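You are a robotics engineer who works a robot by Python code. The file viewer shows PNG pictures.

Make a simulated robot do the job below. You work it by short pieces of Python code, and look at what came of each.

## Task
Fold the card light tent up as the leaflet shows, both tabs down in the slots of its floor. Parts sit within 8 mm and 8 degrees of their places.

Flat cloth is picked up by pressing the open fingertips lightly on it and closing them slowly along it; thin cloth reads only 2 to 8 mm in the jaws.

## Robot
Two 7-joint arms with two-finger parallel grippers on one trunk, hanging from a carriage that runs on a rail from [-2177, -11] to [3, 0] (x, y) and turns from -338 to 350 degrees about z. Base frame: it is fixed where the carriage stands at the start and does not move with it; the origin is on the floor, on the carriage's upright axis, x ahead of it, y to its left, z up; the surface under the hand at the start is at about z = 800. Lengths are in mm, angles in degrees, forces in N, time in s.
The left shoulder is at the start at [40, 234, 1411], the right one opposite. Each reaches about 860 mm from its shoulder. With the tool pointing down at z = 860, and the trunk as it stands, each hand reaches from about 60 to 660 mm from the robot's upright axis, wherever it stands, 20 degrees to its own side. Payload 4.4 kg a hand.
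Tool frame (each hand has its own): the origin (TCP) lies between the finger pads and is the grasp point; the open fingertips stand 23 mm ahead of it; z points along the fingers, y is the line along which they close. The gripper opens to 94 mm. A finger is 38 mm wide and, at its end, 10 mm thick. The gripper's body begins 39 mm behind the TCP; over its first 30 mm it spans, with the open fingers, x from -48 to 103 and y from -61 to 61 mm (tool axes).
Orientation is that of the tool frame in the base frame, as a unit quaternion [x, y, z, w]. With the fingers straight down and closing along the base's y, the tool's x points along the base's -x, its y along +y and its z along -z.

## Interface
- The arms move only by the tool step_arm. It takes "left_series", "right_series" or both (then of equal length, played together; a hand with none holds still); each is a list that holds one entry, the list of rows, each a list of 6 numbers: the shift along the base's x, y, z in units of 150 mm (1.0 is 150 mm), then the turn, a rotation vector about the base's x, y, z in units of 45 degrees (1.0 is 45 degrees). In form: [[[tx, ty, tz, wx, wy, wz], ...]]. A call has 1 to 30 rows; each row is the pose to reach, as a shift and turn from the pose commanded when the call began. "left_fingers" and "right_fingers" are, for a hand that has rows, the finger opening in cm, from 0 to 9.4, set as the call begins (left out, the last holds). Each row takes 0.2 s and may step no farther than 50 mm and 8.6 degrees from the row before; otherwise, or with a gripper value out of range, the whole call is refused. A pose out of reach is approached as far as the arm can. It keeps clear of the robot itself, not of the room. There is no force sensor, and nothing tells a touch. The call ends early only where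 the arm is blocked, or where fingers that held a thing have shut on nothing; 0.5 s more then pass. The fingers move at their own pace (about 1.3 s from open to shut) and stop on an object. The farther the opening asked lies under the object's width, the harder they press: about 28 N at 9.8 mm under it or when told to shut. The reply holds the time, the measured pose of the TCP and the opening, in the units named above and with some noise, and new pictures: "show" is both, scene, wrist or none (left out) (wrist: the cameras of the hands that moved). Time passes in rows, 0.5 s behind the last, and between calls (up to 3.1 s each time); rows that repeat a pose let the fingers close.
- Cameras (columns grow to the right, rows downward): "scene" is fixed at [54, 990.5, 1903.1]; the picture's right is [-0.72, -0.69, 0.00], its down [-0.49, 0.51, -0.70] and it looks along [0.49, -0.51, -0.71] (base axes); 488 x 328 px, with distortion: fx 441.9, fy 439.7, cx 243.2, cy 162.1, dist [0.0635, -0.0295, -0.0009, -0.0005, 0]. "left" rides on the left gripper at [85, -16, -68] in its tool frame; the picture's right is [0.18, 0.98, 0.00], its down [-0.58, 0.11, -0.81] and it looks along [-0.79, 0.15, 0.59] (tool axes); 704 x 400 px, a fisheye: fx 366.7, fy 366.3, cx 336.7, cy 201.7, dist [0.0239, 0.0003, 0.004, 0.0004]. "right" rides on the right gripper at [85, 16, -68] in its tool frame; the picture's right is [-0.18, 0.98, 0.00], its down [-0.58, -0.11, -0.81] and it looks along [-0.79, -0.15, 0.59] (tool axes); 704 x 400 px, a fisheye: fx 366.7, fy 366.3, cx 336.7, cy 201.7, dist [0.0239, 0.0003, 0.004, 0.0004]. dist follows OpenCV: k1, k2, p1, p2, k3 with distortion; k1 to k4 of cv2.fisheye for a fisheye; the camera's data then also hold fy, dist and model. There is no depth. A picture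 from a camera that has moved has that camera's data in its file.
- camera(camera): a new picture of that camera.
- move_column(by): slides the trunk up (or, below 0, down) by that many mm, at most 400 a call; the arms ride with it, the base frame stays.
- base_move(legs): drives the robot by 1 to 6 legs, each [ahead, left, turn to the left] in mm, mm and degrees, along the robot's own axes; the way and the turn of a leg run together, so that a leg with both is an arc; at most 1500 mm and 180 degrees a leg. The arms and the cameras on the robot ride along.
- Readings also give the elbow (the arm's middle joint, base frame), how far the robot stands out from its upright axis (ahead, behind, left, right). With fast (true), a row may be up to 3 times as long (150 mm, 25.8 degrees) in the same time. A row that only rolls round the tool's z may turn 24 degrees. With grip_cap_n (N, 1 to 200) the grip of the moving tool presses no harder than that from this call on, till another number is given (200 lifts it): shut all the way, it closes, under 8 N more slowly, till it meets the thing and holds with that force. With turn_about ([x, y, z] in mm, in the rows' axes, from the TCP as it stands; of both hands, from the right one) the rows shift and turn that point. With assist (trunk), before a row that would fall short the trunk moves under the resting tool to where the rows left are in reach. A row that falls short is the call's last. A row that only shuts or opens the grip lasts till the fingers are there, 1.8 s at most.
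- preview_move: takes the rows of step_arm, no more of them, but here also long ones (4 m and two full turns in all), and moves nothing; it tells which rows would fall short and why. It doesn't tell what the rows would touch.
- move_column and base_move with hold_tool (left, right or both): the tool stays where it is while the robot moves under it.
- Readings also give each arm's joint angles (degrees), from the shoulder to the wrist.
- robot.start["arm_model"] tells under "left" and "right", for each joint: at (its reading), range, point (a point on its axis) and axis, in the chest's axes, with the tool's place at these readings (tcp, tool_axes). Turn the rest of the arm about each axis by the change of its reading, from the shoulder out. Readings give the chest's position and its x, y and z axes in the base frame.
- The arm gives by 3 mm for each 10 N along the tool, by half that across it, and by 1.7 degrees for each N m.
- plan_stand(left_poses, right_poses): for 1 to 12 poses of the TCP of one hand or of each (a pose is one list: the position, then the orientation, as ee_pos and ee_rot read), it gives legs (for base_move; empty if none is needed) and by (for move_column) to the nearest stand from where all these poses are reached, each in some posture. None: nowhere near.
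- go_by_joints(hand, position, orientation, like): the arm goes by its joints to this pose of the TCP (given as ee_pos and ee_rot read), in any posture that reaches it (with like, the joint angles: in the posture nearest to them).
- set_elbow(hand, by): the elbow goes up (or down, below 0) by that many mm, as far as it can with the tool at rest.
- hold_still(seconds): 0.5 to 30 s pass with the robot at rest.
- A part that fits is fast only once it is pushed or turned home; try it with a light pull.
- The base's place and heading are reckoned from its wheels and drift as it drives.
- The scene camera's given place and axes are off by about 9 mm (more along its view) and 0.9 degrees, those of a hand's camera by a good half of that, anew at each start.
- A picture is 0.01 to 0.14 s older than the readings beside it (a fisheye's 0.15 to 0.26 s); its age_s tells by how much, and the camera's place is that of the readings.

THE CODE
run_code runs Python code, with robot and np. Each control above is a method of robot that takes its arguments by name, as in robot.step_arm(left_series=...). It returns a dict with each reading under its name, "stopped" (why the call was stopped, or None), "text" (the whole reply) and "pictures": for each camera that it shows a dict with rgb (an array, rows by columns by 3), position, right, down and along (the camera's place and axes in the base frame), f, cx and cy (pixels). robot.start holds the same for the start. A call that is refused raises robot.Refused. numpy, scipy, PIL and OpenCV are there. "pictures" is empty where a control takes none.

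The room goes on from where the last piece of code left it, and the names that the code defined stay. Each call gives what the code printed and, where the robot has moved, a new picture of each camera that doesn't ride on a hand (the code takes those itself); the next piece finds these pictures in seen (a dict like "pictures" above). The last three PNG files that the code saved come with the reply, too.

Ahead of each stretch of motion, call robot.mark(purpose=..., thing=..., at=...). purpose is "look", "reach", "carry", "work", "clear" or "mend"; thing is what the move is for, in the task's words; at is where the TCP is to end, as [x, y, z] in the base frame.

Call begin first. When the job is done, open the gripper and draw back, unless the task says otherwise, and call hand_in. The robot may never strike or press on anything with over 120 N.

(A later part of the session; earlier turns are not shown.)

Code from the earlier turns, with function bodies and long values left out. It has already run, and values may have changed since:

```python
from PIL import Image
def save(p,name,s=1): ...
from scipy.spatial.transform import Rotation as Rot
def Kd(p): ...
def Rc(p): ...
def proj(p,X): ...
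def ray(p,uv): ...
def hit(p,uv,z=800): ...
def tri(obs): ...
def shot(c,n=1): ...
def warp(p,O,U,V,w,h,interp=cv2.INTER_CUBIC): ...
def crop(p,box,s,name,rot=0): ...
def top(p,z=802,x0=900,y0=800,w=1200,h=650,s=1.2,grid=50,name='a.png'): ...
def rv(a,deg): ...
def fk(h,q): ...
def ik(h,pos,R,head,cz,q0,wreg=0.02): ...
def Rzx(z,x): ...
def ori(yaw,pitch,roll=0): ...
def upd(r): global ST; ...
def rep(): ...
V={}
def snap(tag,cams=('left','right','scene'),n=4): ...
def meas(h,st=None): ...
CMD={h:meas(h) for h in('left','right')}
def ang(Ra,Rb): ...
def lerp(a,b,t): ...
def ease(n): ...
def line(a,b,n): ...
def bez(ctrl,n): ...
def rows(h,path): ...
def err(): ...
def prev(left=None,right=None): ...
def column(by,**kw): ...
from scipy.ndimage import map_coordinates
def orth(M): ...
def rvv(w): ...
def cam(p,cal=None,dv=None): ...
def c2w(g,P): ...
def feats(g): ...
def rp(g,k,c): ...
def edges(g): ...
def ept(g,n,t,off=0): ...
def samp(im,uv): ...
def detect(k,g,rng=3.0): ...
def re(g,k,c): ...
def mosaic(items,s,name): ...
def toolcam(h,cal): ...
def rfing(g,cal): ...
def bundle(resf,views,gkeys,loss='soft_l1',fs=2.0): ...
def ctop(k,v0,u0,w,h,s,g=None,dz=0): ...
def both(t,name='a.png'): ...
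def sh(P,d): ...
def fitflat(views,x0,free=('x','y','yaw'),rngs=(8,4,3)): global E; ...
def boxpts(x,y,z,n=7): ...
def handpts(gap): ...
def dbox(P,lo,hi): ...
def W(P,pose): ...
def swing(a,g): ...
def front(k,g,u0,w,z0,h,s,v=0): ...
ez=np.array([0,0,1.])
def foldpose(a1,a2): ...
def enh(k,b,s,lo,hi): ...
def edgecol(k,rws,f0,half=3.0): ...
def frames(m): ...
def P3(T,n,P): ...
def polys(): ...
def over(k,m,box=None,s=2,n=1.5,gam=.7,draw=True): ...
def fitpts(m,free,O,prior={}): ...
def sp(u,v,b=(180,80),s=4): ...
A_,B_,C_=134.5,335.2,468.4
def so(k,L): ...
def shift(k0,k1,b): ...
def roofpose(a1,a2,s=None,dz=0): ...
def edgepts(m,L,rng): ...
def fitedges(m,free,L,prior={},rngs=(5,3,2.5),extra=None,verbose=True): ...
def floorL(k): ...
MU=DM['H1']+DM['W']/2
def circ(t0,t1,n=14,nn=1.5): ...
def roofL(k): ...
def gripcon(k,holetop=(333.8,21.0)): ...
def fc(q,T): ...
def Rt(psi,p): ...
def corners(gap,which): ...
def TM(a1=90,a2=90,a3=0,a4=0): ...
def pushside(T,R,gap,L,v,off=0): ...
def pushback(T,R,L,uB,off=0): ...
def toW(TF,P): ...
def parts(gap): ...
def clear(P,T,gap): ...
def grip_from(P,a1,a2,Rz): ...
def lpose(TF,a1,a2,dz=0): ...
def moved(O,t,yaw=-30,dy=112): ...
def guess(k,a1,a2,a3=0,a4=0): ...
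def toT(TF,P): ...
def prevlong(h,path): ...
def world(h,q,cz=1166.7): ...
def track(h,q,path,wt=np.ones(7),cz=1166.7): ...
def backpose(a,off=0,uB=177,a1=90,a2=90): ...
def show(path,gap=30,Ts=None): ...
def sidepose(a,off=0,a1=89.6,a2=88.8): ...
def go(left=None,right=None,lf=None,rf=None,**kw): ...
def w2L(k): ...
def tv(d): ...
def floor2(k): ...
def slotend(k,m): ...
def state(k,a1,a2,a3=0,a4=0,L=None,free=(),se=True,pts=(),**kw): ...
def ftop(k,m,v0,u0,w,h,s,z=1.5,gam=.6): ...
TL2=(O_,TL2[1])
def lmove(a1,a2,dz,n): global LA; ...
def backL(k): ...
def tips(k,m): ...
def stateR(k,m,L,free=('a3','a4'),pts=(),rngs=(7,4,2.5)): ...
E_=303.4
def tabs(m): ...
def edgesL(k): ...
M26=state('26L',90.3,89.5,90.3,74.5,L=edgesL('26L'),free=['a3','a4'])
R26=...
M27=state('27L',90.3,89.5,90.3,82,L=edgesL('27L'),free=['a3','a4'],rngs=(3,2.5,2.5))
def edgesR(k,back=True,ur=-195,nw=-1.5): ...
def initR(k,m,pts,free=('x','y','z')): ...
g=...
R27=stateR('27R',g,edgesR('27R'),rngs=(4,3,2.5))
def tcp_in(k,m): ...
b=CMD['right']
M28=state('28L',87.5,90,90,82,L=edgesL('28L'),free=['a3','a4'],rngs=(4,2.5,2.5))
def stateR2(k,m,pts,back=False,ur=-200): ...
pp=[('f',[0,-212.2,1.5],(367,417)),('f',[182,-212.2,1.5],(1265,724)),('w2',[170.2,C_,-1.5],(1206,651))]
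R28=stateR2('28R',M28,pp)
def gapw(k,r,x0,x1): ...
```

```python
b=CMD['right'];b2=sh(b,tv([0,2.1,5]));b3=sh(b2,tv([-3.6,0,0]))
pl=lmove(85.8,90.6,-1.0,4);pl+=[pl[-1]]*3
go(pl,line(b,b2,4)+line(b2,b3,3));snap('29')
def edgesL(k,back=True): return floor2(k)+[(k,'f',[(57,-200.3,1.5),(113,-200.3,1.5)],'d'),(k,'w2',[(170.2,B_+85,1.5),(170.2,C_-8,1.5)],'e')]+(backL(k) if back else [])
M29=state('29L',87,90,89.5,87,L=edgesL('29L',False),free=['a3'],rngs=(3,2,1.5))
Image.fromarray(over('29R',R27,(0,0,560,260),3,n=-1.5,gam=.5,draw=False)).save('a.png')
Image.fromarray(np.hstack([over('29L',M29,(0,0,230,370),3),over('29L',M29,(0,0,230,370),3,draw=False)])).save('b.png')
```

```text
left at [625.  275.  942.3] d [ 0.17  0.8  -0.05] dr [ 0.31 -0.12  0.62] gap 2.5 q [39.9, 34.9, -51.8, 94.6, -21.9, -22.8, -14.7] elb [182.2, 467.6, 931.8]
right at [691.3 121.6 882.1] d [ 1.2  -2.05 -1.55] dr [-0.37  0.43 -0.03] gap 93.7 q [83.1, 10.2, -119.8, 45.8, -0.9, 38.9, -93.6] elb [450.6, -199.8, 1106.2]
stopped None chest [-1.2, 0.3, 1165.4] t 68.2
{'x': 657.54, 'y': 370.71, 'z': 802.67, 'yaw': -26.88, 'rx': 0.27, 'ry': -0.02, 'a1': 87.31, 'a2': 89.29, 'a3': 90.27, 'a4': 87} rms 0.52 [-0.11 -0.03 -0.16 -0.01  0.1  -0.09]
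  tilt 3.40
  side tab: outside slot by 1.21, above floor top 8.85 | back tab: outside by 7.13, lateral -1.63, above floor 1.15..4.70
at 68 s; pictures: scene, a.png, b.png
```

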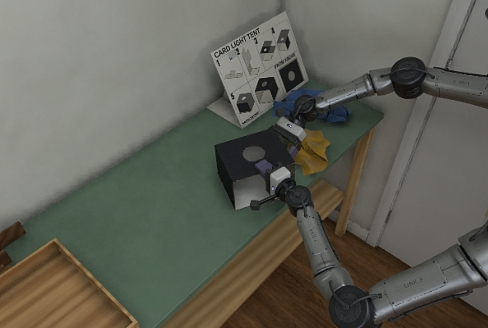

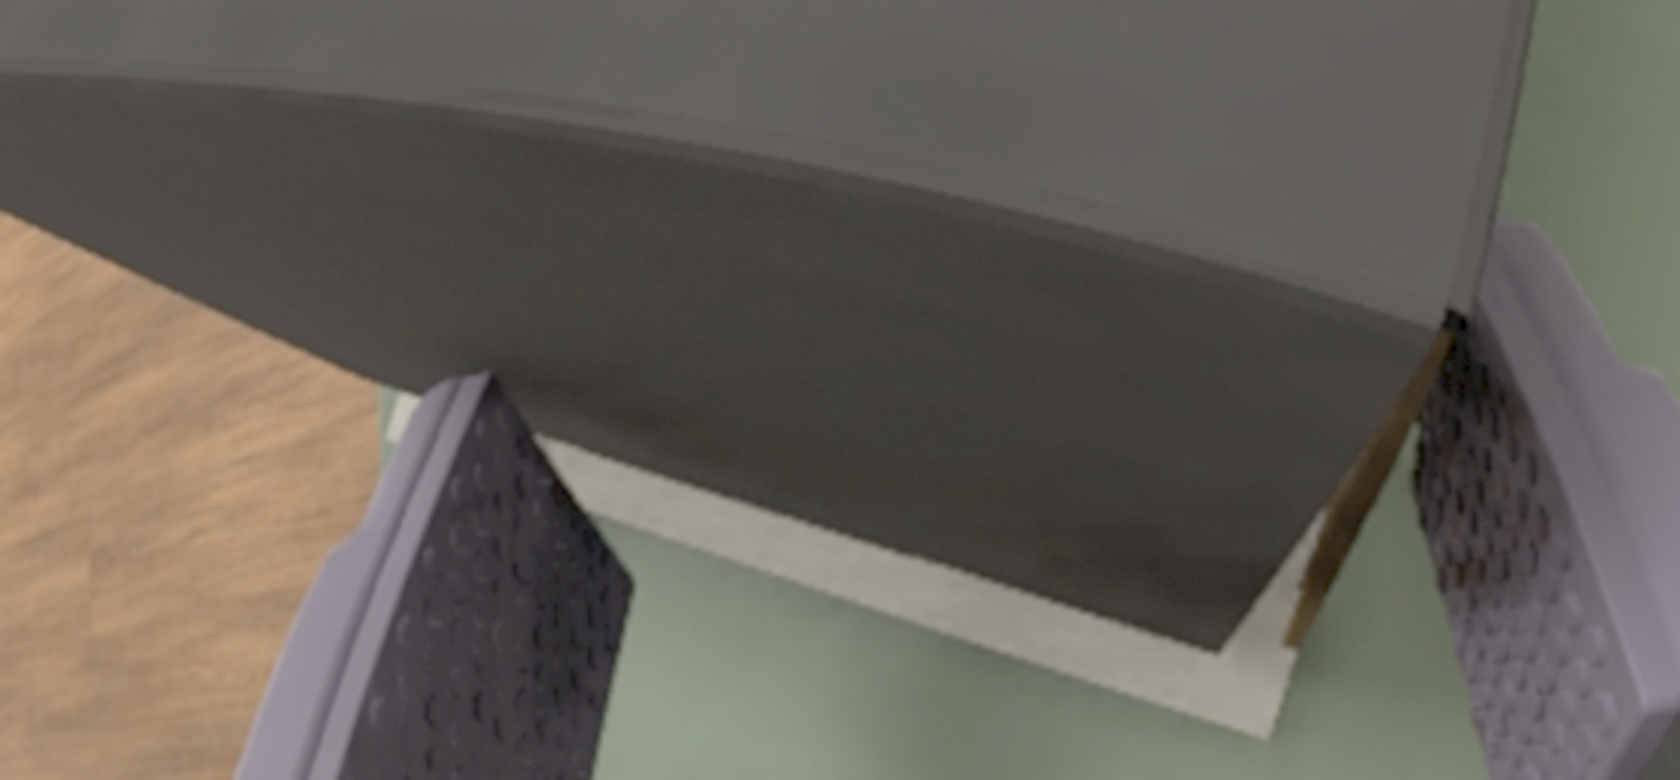

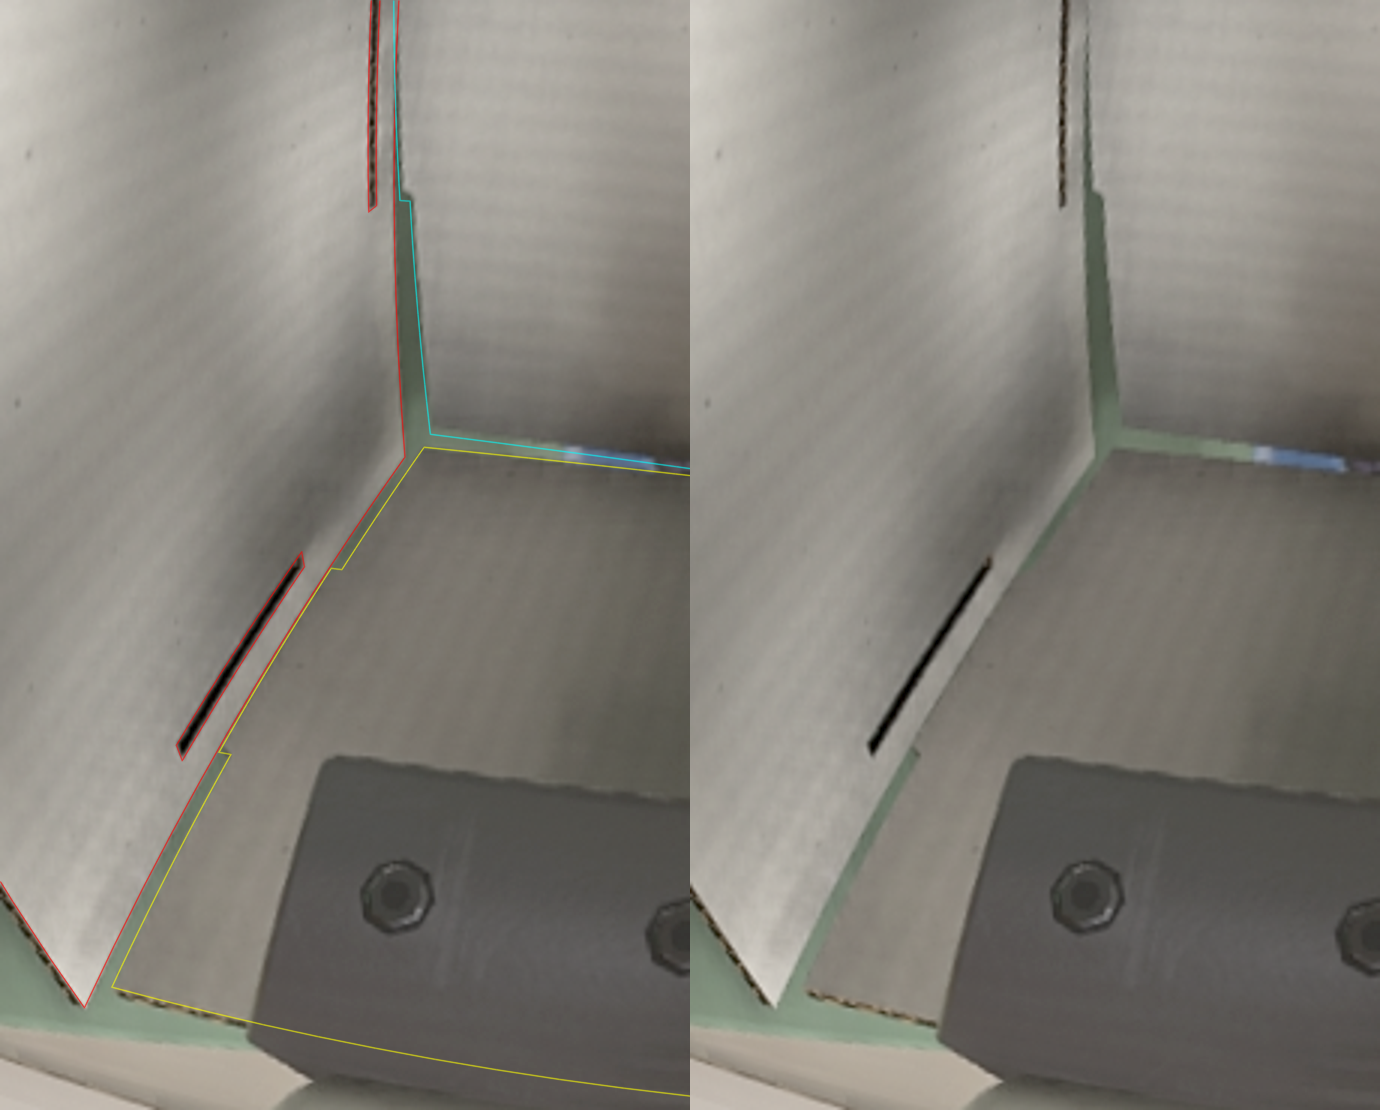

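```python
def edgesR(k,back=True,ur=-195,nw=-1.5):
    return [(k,'f',[(75,-212.2,1.5),(178,-212.2,1.5)],'e'),(k,'f',[(182,ur,1.5),(182,-209,1.5)],'e'),(k,'f',[(0,-206,1.5),(0,-209.5,1.5)],'e'),
    (k,'w2',[(120,C_,nw),(167,C_,nw)],'e'),(k,'w2',[(0,B_+40,-1.5),(0,C_-10,-1.5)],'e'),(k,'w2',[(170.2,B_+65,-1.5),(170.2,C_-12,-1.5)],'e')]
pp=[('f',[0,-212.2,1.5],(384,437)),('f',[182,-212.2,1.5],(1270,740)),('w2',[170.2,C_,-1.5],(1220,653))]
R29=stateR2('29R',dict(M29,a4=86.5),pp);R29b=stateR2('29R',R29,pp,back=True)
Image.fromarray(over('29R',R29,(0,0,560,260),3,n=-1.5,gam=.5)).save('a.png')
def tabL(k): return [(k,'b',[(E_,MU+36,1.5),(E_,B_-10,1.5)],'e')]
for k,m in(('26L',M26),('28L',M28),('29L',dict(M29,a4=86.3))):
    fitedges(m,['a4'],backL(k),rngs=(2,1.5));fitedges(m,['a4'],tabL(k),rngs=(2.5,1.5))
```

```text
{'x': 654.86, 'y': 370.32, 'z': 802.6, 'yaw': -26.88, 'rx': 0, 'ry': 0, 'a1': 87.31, 'a2': 89.29, 'a3': 90.27, 'a4': 86.5} res [ 0.18 -2.07 -0.32 -0.27  0.14  1.87]
{'x': 653.06, 'y': 369.86, 'z': 801.26, 'yaw': -26.57, 'rx': -0.09, 'ry': -0.06, 'a1': 87.31, 'a2': 89.29, 'a3': 90.5, 'a4': 85.8} rms 0.21 [-0.1   0.17  0.02 -0.02 -0.01 -0.16]
  side tab: outside slot by 0.67, above floor top 8.82 | back tab: outside by 9.99, lateral -1.62, above floor 1.33..4.88
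  A: v 90.5 L 61.9 gap -0.34 | B: from edge 34.9 L 61.3 gap -0.08
  tcp [ 145.35 -205.94   80.12]
{'x': 653.36, 'y': 369.98, 'z': 802.25, 'yaw': -26.57, 'rx': 0, 'ry': 0, 'a1': 87.31, 'a2': 89.29, 'a3': 90.5, 'a4': 85.8} res [ 0.03 -0.47 -0.39 -0.37  0.32  0.79]
{'x': 653.0, 'y': 369.85, 'z': 801.28, 'yaw': -26.56, 'rx': -0.09, 'ry': 0.05, 'a1': 87.31, 'a2': 89.29, 'a3': 90.52, 'a4': 85.73} rms 0.44 [-0.11  0.25  0.05 -0.07 -0.01 -0.41  0.02]
  side tab: outside slot by 0.63, above floor top 8.82 | back tab: outside by 10.14, lateral -1.62, above floor 1.34..4.89
  A: v 90.4 L 61.8 gap -0.33 | B: from edge 34.9 L 60.9 gap -0.27
  tcp [ 145.21 -205.94   80.37]
{'x': 657.52, 'y': 370.0, 'z': 801.91, 'yaw': -27.1, 'rx': 0.33, 'ry': -0.13, 'a1': 90.31, 'a2': 89.47, 'a3': 90.42, 'a4': 74.48} rms 0.32 [0.17]
{'x': 657.52, 'y': 370.0, 'z': 801.91, 'yaw': -27.1, 'rx': 0.33, 'ry': -0.13, 'a1': 90.31, 'a2': 89.47, 'a3': 90.42, 'a4': 75.22} rms 0.23 [0.04]
{'x': 655.65, 'y': 371.0, 'z': 801.53, 'yaw': -26.87, 'rx': -0.16, 'ry': -0.14, 'a1': 88.26, 'a2': 89.67, 'a3': 89.11, 'a4': 83.12} rms 0.34 [-0.09]
{'x': 655.65, 'y': 371.0, 'z': 801.53, 'yaw': -26.87, 'rx': -0.16, 'ry': -0.14, 'a1': 88.26, 'a2': 89.67, 'a3': 89.11, 'a4': 84.31} rms 0.16 [-0.]
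{'x': 657.54, 'y': 370.71, 'z': 802.67, 'yaw': -26.88, 'rx': 0.27, 'ry': -0.02, 'a1': 87.31, 'a2': 89.29, 'a3': 90.27, 'a4': 85.33} rms 0.31 [-0.07]
{'x': 657.54, 'y': 370.71, 'z': 802.67, 'yaw': -26.88, 'rx': 0.27, 'ry': -0.02, 'a1': 87.31, 'a2': 89.29, 'a3': 90.27, 'a4': 86.15} rms 0.22 [0.05]
at 68 s; pictures: a.png
```

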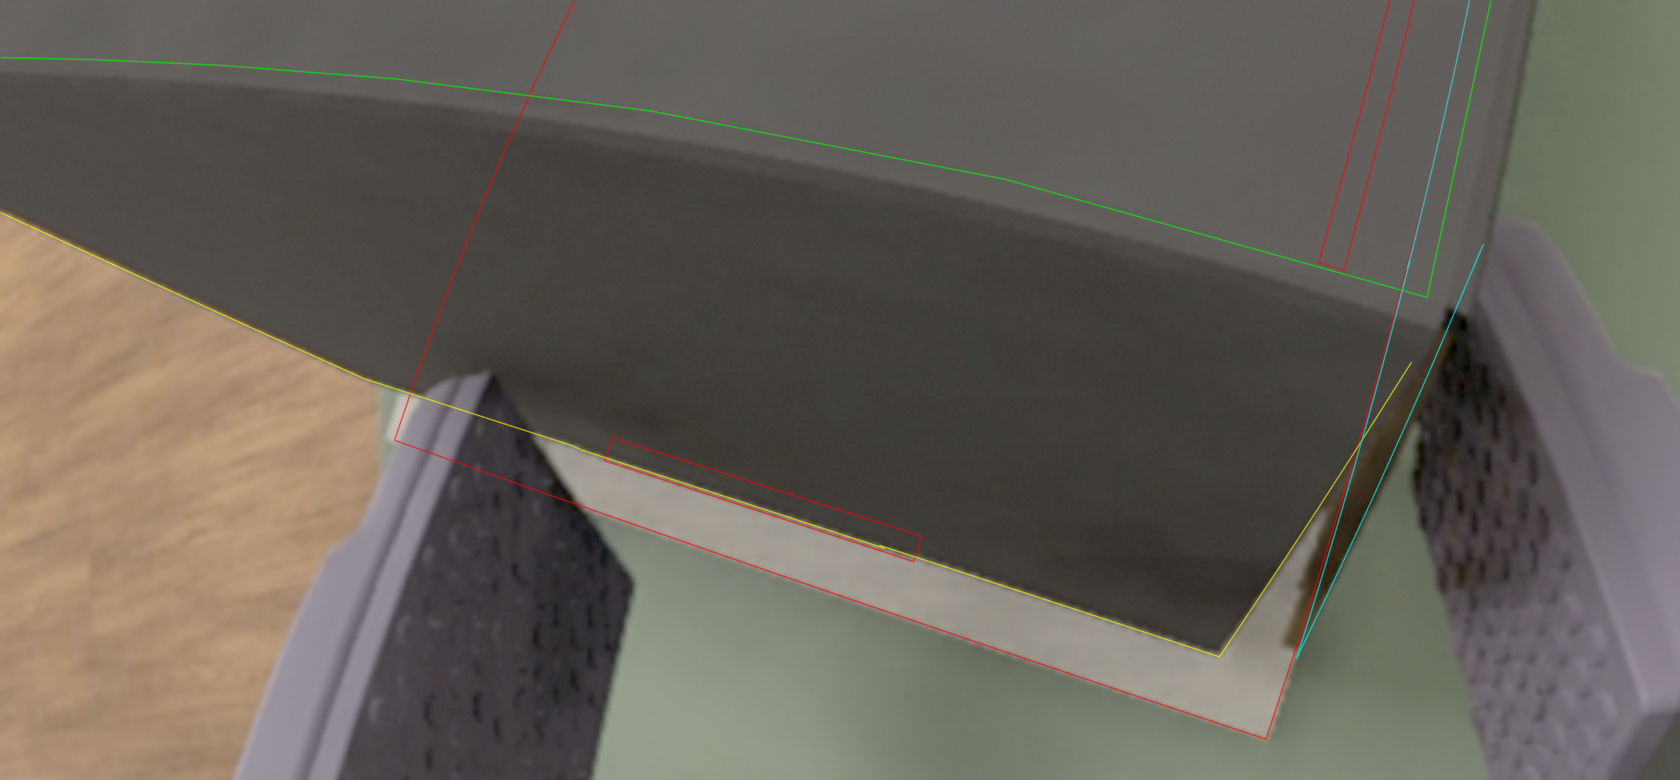

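```python
robot.mark(purpose='work',thing='card light tent: back tab down into its slot',at=lpose(TL2,89.3,91.25,-1)[0].tolist())
b=CMD['right'];go(lmove(86.15,90.6,-1.0,5),line(b,sh(b,tv([-3.9,-2.3,-.5])),5));snap('30',n=6)
def edgesL(k,back=True): return [(k,'f',[(182,-160,1.5),(182,-200,1.5)],'e')]+floor2(k)[1:]+[(k,'f',[(57,-200.3,1.5),(113,-200.3,1.5)],'d'),(k,'w2',[(170.2,B_+85,1.5),(170.2,C_-8,1.5)],'e')]
M30=state('30L',87.6,89.3,89,89.5,L=edgesL('30L',False),free=['a3'],rngs=(3,2,1.5))
Image.fromarray(over('30R',R27,(0,0,560,260),3,n=-1.5,gam=.5,draw=False)).save('a.png')
Image.fromarray(np.hstack([over('30L',M30,(90,0,190,200),6),over('30L',M30,(90,0,190,200),6,draw=False)])).save('b.png')
```

```text
left at [625.3 275.6 941.6] d [ 0.87  2.16 -0.16] dr [ 0.28 -0.06  0.1 ] gap 2.5 q [39.8, 34.8, -51.7, 94.3, -22.3, -21.9, -14.7] elb [180.6, 466.6, 930.7]
right at [686.2 121.2 881.2] d [ 0.62 -2.18 -1.95] dr [-0.26  0.4  -0.14] gap 93.7 q [83.3, 10.8, -119.7, 47.5, -1.1, 37.8, -93.6] elb [452.3, -200.5, 1106.3]
stopped None chest [-1.1, 0.5, 1165.4] t 69.5
{'x': 658.02, 'y': 371.53, 'z': 802.04, 'yaw': -27.46, 'rx': 0.05, 'ry': 0.02, 'a1': 88.0, 'a2': 88.99, 'a3': 89.66, 'a4': 89.5} rms 0.79 [-0.18 -0.03 -0.16  0.01  0.13 -0.04]
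  tilt 3.00
  side tab: outside slot by 3.44, above floor top 7.57 | back tab: outside by 1.19, lateral -2.37, above floor 0.50..3.64
at 70 s; pictures: scene, a.png, b.png
```

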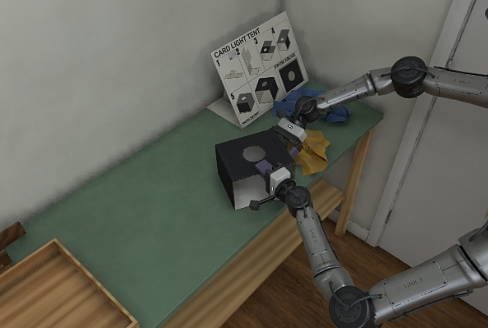

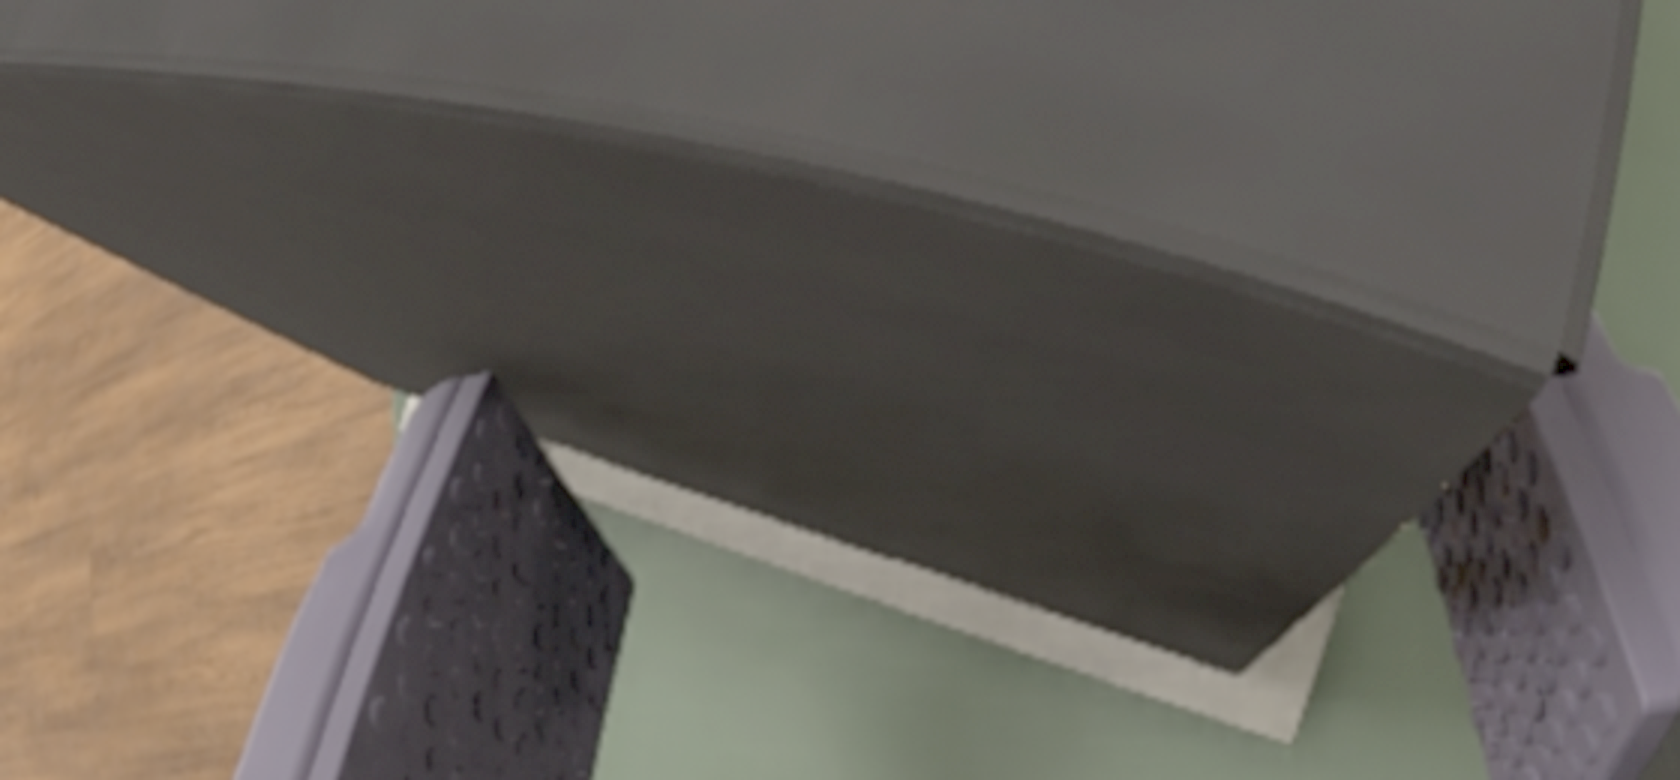

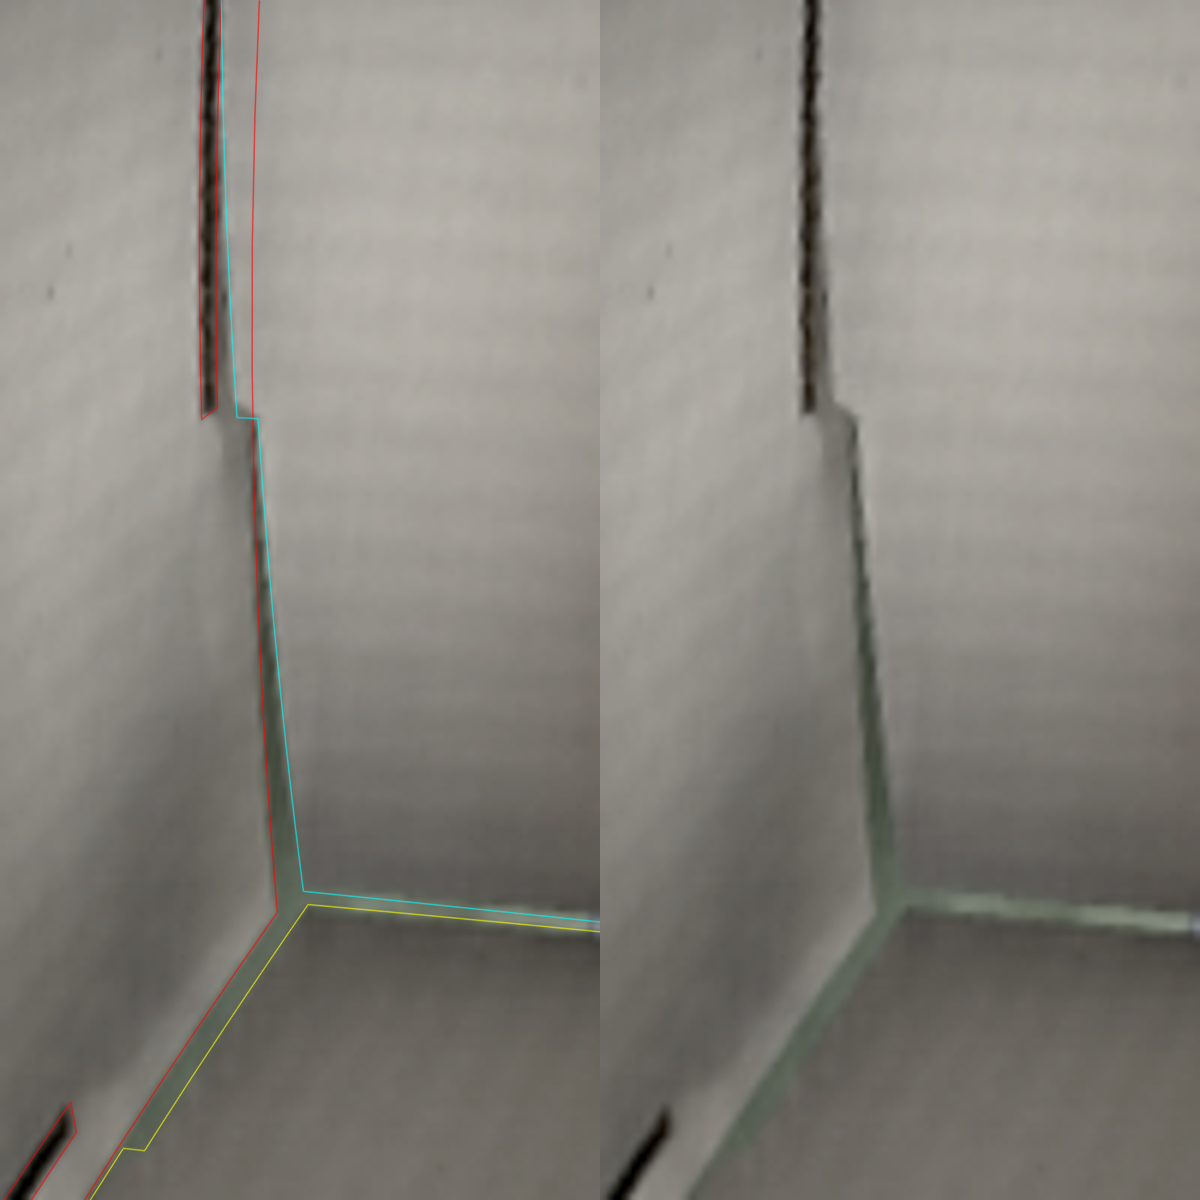

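```python
def edgesR(k,back=True,ur=-195,nw=-1.5):
    return [(k,'f',[(75,-212.2,1.5),(178,-212.2,1.5)],'e'),(k,'f',[(182,ur,1.5),(182,-209,1.5)],'e'),
    (k,'w2',[(120,C_,nw),(167,C_,nw)],'e'),(k,'w2',[(0,B_+40,-1.5),(0,C_-10,-1.5)],'e'),(k,'w2',[(170.2,B_+85,-1.5),(170.2,C_-8,-1.5)],'e'),(k,'w2',[(170.2,B_+2,-1.5),(170.2,B_+6,-1.5)],'e')]
pp=[('f',[0,-212.2,1.5],(396,433)),('f',[182,-212.2,1.5],(1292,744)),('w2',[170.2,C_,-1.5],(1239,673))]
R30=stateR2('30R',M30,pp,ur=-190)
fitedges(M30,['a4'],[('30L','b',[(E_,MU+70,1.5),(E_,B_-8,1.5)],'e')],rngs=(1.2,1));fitedges(M30,['a4'],backL('30L'),rngs=(1,1))
for k,m in(('28L',dict(M28,a4=84.1)),('29L',dict(M29,a4=85.9)),('30L',M30)):
    c=cam(V[k]);T=frames(m);o=[]
    fl=proj(c,P3(T,'f',[[182,u,1.5] for u in range(-100,-215,-5)]));bk=proj(c,P3(T,'b',[[E_,u,1.5] for u in np.arange(MU+30,B_,5)]))
    for r in range(78,136,8):
        a=V[k]['flt'][r-2:r+3].mean(0);x0=np.interp(r,fl[:,1],fl[:,0]);x1=np.interp(r,bk[:,1],bk[:,0]);i0=int(x0)-3;i1=int(x1)+5
        y=a[i0:i1,0];lo=41. ;wd=np.sum(np.clip((np.linspace(y[0],y[-1],len(y))-y)/(np.linspace(y[0],y[-1],len(y))-y.min()),-.2,1))
        o.append((round(x1-x0,1),round(wd,1),int(y.min())))
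    print(k,np.array(o).T)
Image.fromarray(over('30R',R30,(0,0,560,260),3,n=-1.5,gam=.5)).save('a.png')
```

```text
{'x': 656.52, 'y': 369.38, 'z': 803.3, 'yaw': -27.46, 'rx': 0, 'ry': 0, 'a1': 88.0, 'a2': 88.99, 'a3': 89.66, 'a4': 89.5} res [ 0.25 -2.9  -0.36 -0.1   0.13  1.25]
{'x': 655.71, 'y': 369.41, 'z': 805.13, 'yaw': -27.38, 'rx': -0.3, 'ry': -0.03, 'a1': 88.0, 'a2': 88.99, 'a3': 89.63, 'a4': 89.68} rms 0.3 [-0.11  0.08 -0.05 -0.   -0.03]
  side tab: outside slot by 3.49, above floor top 7.57 | back tab: outside by 0.77, lateral -2.37, above floor 0.49..3.64
  A: v 86.9 L 65.2 gap -0.59 | B: from edge 35.3 L 64.2 gap -0.08
  tcp [ 141.9  -207.35   75.57]
{'x': 658.02, 'y': 371.53, 'z': 802.04, 'yaw': -27.46, 'rx': 0.05, 'ry': 0.02, 'a1': 88.0, 'a2': 88.99, 'a3': 89.66, 'a4': 89.85} rms 0.17 [-0.02]
{'x': 658.02, 'y': 371.53, 'z': 802.04, 'yaw': -27.46, 'rx': 0.05, 'ry': 0.02, 'a1': 88.0, 'a2': 88.99, 'a3': 89.66, 'a4': 90.9} rms 1.04 [0.11]
28L [[ 6.3  6.5  6.7  6.9  7.1  7.3  7.5  7.7]
 [ 6.1  6.   6.4  6.5  6.7  6.3  6.2  6.3]
 [40.  42.  42.  43.  42.  38.  39.  45. ]]
29L [[ 7.5  7.8  8.2  8.6  8.9  9.3  9.7 10. ]
 [ 6.7  7.4  8.   8.1  8.1  8.4  8.   6.6]
 [52.  50.  48.  49.  47.  48.  48.  54. ]]
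30L [[ 1.3  1.7  2.1  2.5  2.8  3.2  3.6  4. ]
 [ 1.8  2.2  2.1  2.8  3.   3.2  3.2  3.6]
 [55.  55.  43.  46.  38.  39.  40.  41. ]]
at 70 s; pictures: a.png
```

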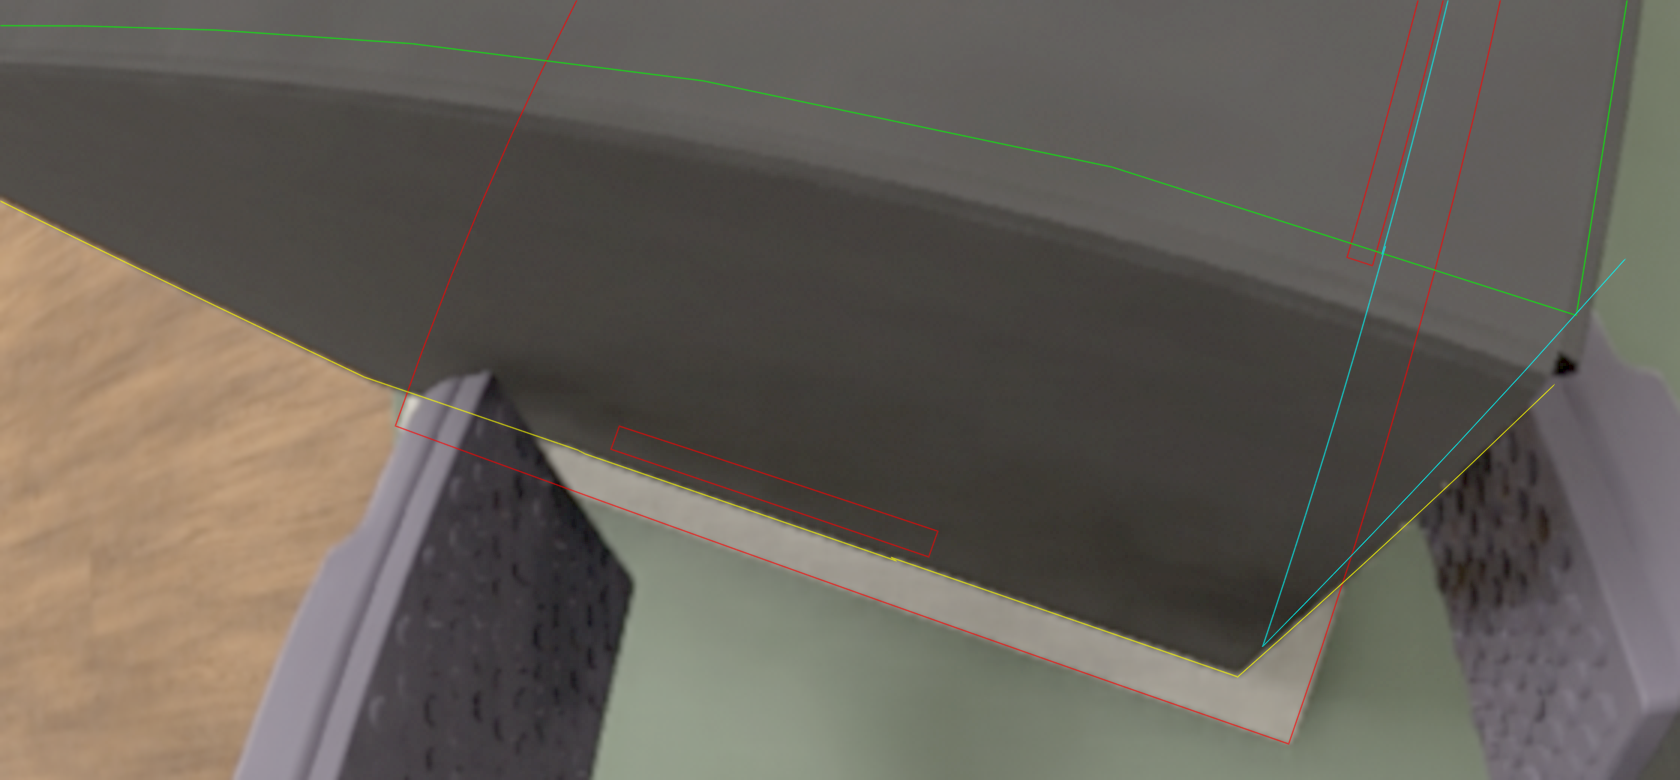

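```python
b=CMD['right'];pl=lmove(86.6,91.1,-1.0,6)
pr=[sh(b,tv([-dv_,-.3*t,-2.8*t])) for dv_,t in zip([.3,.42,.5,.58,.65,.7],ease(6))]
go(pl,pr);snap('31',n=6)
M31=state('31L',88.4,89.3,90,90,L=edgesL('31L',False)[1:],free=['a3'],rngs=(3,2,1.5))
Image.fromarray(over('31R',R27,(0,0,600,260),3,n=-1.5,gam=.5,draw=False)).save('a.png')
Image.fromarray(np.hstack([over('31L',M31,(0,0,190,360),4),over('31L',M31,(0,0,190,360),4,draw=False)])).save('b.png')
```

```text
left at [623.4 273.8 940.9] d [-0.5   1.37  0.82] dr [ 0.02 -0.09  0.16] gap 2.5 q [39.2, 34.6, -51.2, 94.4, -23.3, -21.8, -14.9] elb [178.6, 467.2, 930.0]
right at [685.6 122.6 879.1] d [ 0.78 -0.83 -1.25] dr [-0.33  0.33 -0.19] gap 93.7 q [83.2, 10.9, -119.6, 47.9, -1.3, 37.5, -93.7] elb [452.3, -200.5, 1106.3]
stopped None chest [-1.0, 0.6, 1165.4] t 71.2
{'x': 658.75, 'y': 387.3, 'z': 800.08, 'yaw': -27.3, 'rx': -3.49, 'ry': -0.28, 'a1': 97.65, 'a2': 83.08, 'a3': 91.56, 'a4': 90} rms 1.07 [-0.43 -0.12 -0.22 -0.22]
  tilt -0.72
  side tab: outside slot by 12.91, above floor top -6.72 | back tab: outside by -0.00, lateral -16.22, above floor -5.37..-6.13
at 71 s; pictures: scene, a.png, b.png
```

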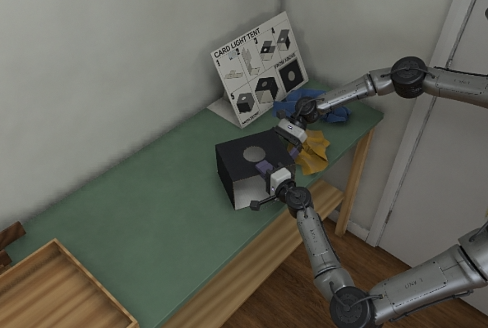

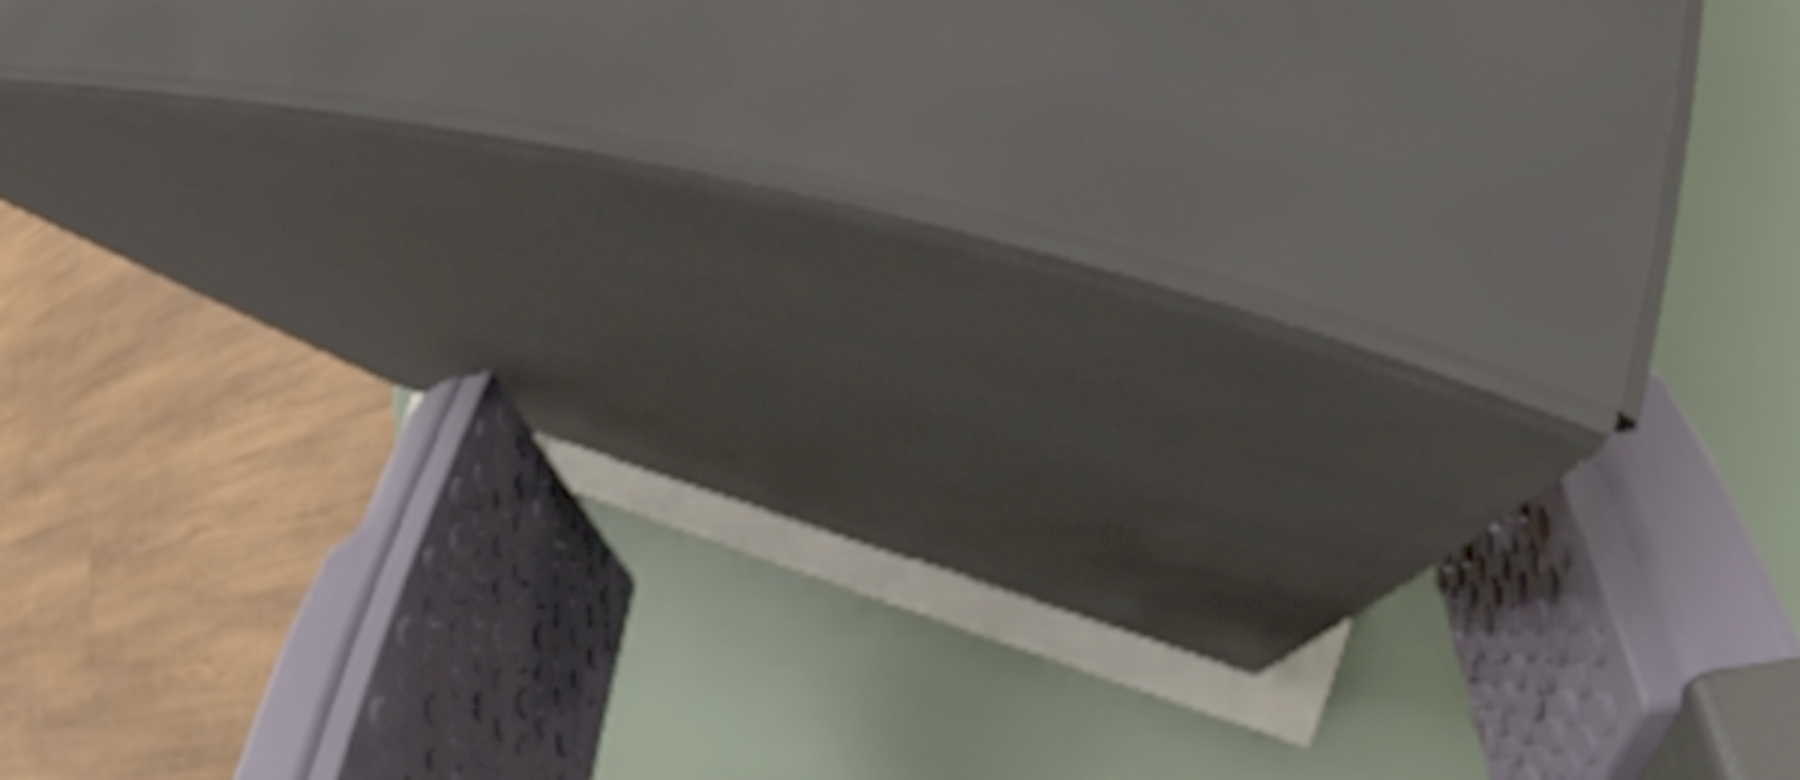

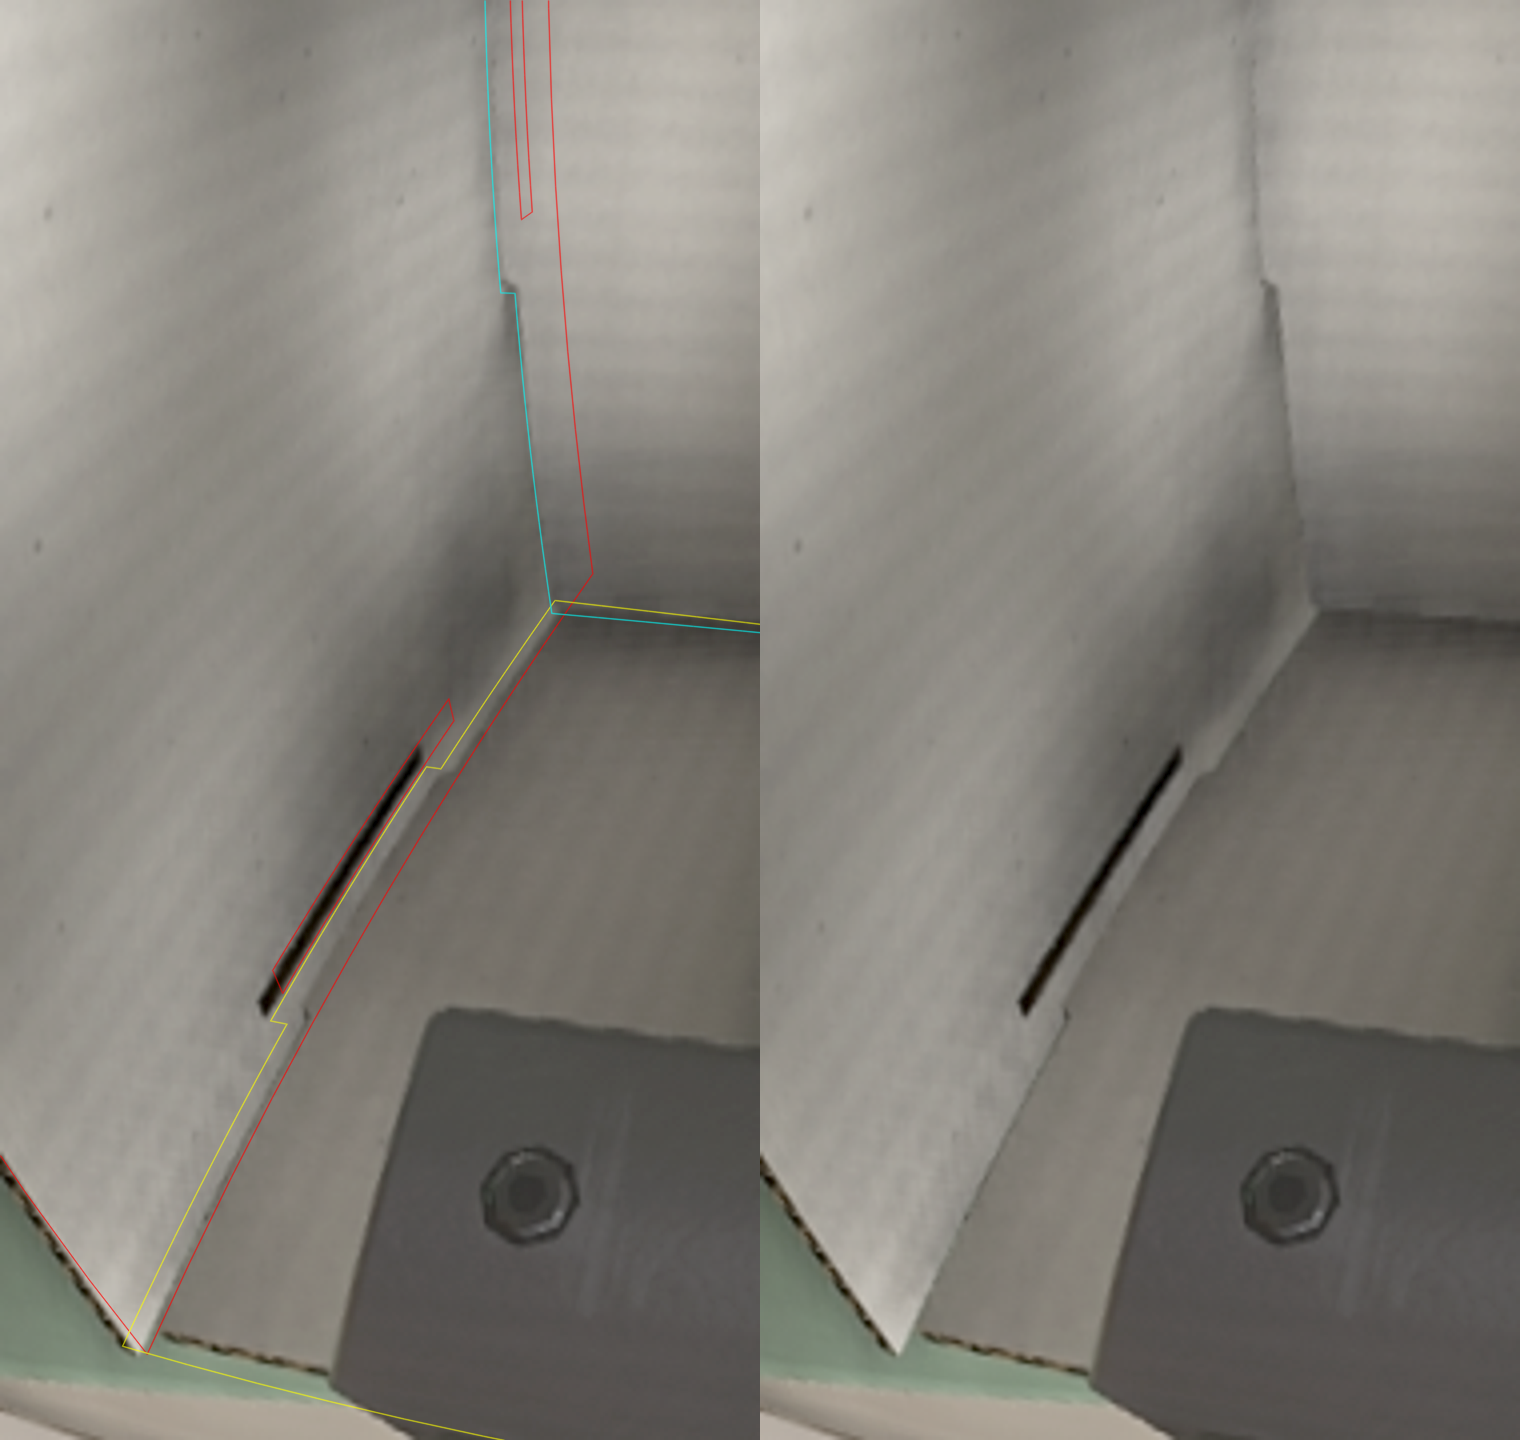

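```python
from scipy.ndimage import gaussian_filter
from scipy.optimize import minimize
def hp(k):
    g=V[k]['flt'].mean(2);g=np.log(g+25);return gaussian_filter(g,.8)-gaussian_filter(g,3.5)
def roofcam(k,m):
    c=dict(cam(V[k]));R,t=frames(m)['r'];c['position']=R.T@(c['position']-t)
    for n in('right','down','along'): c[n]=R.T@c[n]
    return c
def pr_(c,a,pn,P):
    T=TM(*a);return proj(c,(P3(T,pn,P)-T['r'][1])@T['r'][0])
def grid(v,u,st=.7): 
    g=np.array(np.meshgrid(np.arange(*v,st),np.arange(*u,st))).reshape(2,-1).T;return np.c_[g,np.full(len(g),1.5)]
def photo(k0,m0,k,pn,P,idx,rngs,a=None):
    c=roofcam(k0,m0);a0=np.array([m0[n] for n in('a1','a2','a3','a4')]);a=a0.copy() if a is None else np.array(a,float)
    uv=pr_(c,a0,pn,P);ok=(uv[:,0]>8)&(uv[:,1]>8);P=P[ok];r0=map_coordinates(hp(k0),uv[ok].T[::-1],order=1);H=hp(k)
    def f(x):
        b=a.copy();b[idx]=x;return -np.corrcoef(r0,map_coordinates(H,pr_(c,b,pn,P).T[::-1],order=1))[0,1]
    G_=np.array(np.meshgrid(*rngs)).reshape(len(idx),-1).T;x=G_[np.argmin([f(x) for x in G_])]
    s=minimize(f,x,method='Nelder-Mead',options=dict(initial_simplex=np.vstack([x,x+.1*np.eye(len(x))]),xatol=.005));return s.x,-s.fun
PF=np.vstack([grid((-3,160),(-196,-70)),grid((45,125),(-203,-196))])
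M30['a4']=89.6
for k in('31L','29L','28L'): 
    x,s=photo('30L',M30,k,'f',PF,[0,1],[np.arange(86.8,90.5,.3),np.arange(88,90.5,.3)]);print(k,x,s,'tilt',180-x.sum())
PBk=grid((190,297),(MU-10,B_-12))
for k in('31L','29L','28L'): print(k,photo('30L',M30,k,'b',PBk,[3],[np.arange(83,94,.25)]))
for k,m in(('29L',dict(M29,a4=85.9)),): print(photo(k,m,'31L','b',PBk,[3],[np.arange(88,94,.25)]))
x,s=photo('30L',M30,'31L','f',PF,[0,1],[np.arange(87.5,89.5,.3),np.arange(88.5,90.5,.3)])
def from_roof(k,a,ref=('30L',)):
    m0=M30;c0=cam(V['30L']);e0,R0_=V['30L']['ee'];cam(V[k]);e,R=V[k]['ee'];Rr,tr=frames(m0)['r'];Rr2=R@R0_.T@Rr;tr2=R@R0_.T@(tr-e0)+e
    T=TM(*a);Rf=Rr2@T['r'][0].T;O=tr2-Rf@T['r'][1];yaw=np.degrees(np.arctan2(Rf[1,0],Rf[0,0]));w=np.degrees(Rot.from_matrix(rv(ez,-yaw)@Rf).as_rotvec())
    return dict(zip(['x','y','z','yaw','rx','ry','a1','a2','a3','a4'],map(float,[*O,yaw,w[0],w[1],*a])))
M31=from_roof('31L',[*x,90,91])
M31=fitedges(M31,['a4'],[('31L','b',[(E_,MU+34,1.5),(E_,MU+62,1.5)],'e')],rngs=(2,1.5))
pp=[('f',[0,-212.2,1.5],(398,431)),('f',[182,-212.2,1.5],(1310,747)),('w2',[170.2,C_,-1.5],(1256,673))]
R31=stateR2('31R',M31,pp,ur=-194)
Image.fromarray(np.hstack([over('31L',dict(M31,a3=R31['a3']),(0,0,190,360),4)])).save('b.png')
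```

```text
31L [88.38 89.43] 0.9857936824093848 tilt 2.194944739341736
29L [87.75 89.01] 0.9905549544973097 tilt 3.2397971153259846
28L [88.45 89.62] 0.9844355290870562 tilt 1.9265966892243682
31L (array([92.25]), np.float64(0.6639751731573103))
29L (array([86.01]), np.float64(0.6797876088849444))
28L (array([83.79]), np.float64(0.6445817210998057))
(array([92.16]), np.float64(0.6544084532939111))
{'x': 657.36, 'y': 371.69, 'z': 801.78, 'yaw': -27.32, 'rx': 0.0, 'ry': -0.15, 'a1': 88.38, 'a2': 89.43, 'a3': 90.0, 'a4': 92.15} rms 0.15 [-0.05]
{'x': 656.75, 'y': 369.67, 'z': 802.84, 'yaw': -27.32, 'rx': 0, 'ry': 0, 'a1': 88.38, 'a2': 89.43, 'a3': 90.0, 'a4': 92.15} res [ 0.26 -1.17 -1.16  1.1   0.64 -0.15]
{'x': 656.39, 'y': 370.27, 'z': 805.14, 'yaw': -27.27, 'rx': -0.35, 'ry': -0.1, 'a1': 88.38, 'a2': 89.43, 'a3': 89.46, 'a4': 91.9} rms 0.32 [-0.07 -0.01 -0.01  0.06 -0.02  0.06]
  side tab: outside slot by 2.99, above floor top 4.68 | back tab: outside by -4.51, lateral -1.38, above floor -0.49..1.81
  A: v 84.4 L 64.8 gap -0.41 | B: from edge 34.9 L 64.4 gap -0.08
  tcp [ 139.37 -207.85   73.09]
at 71 s; pictures: b.png
```

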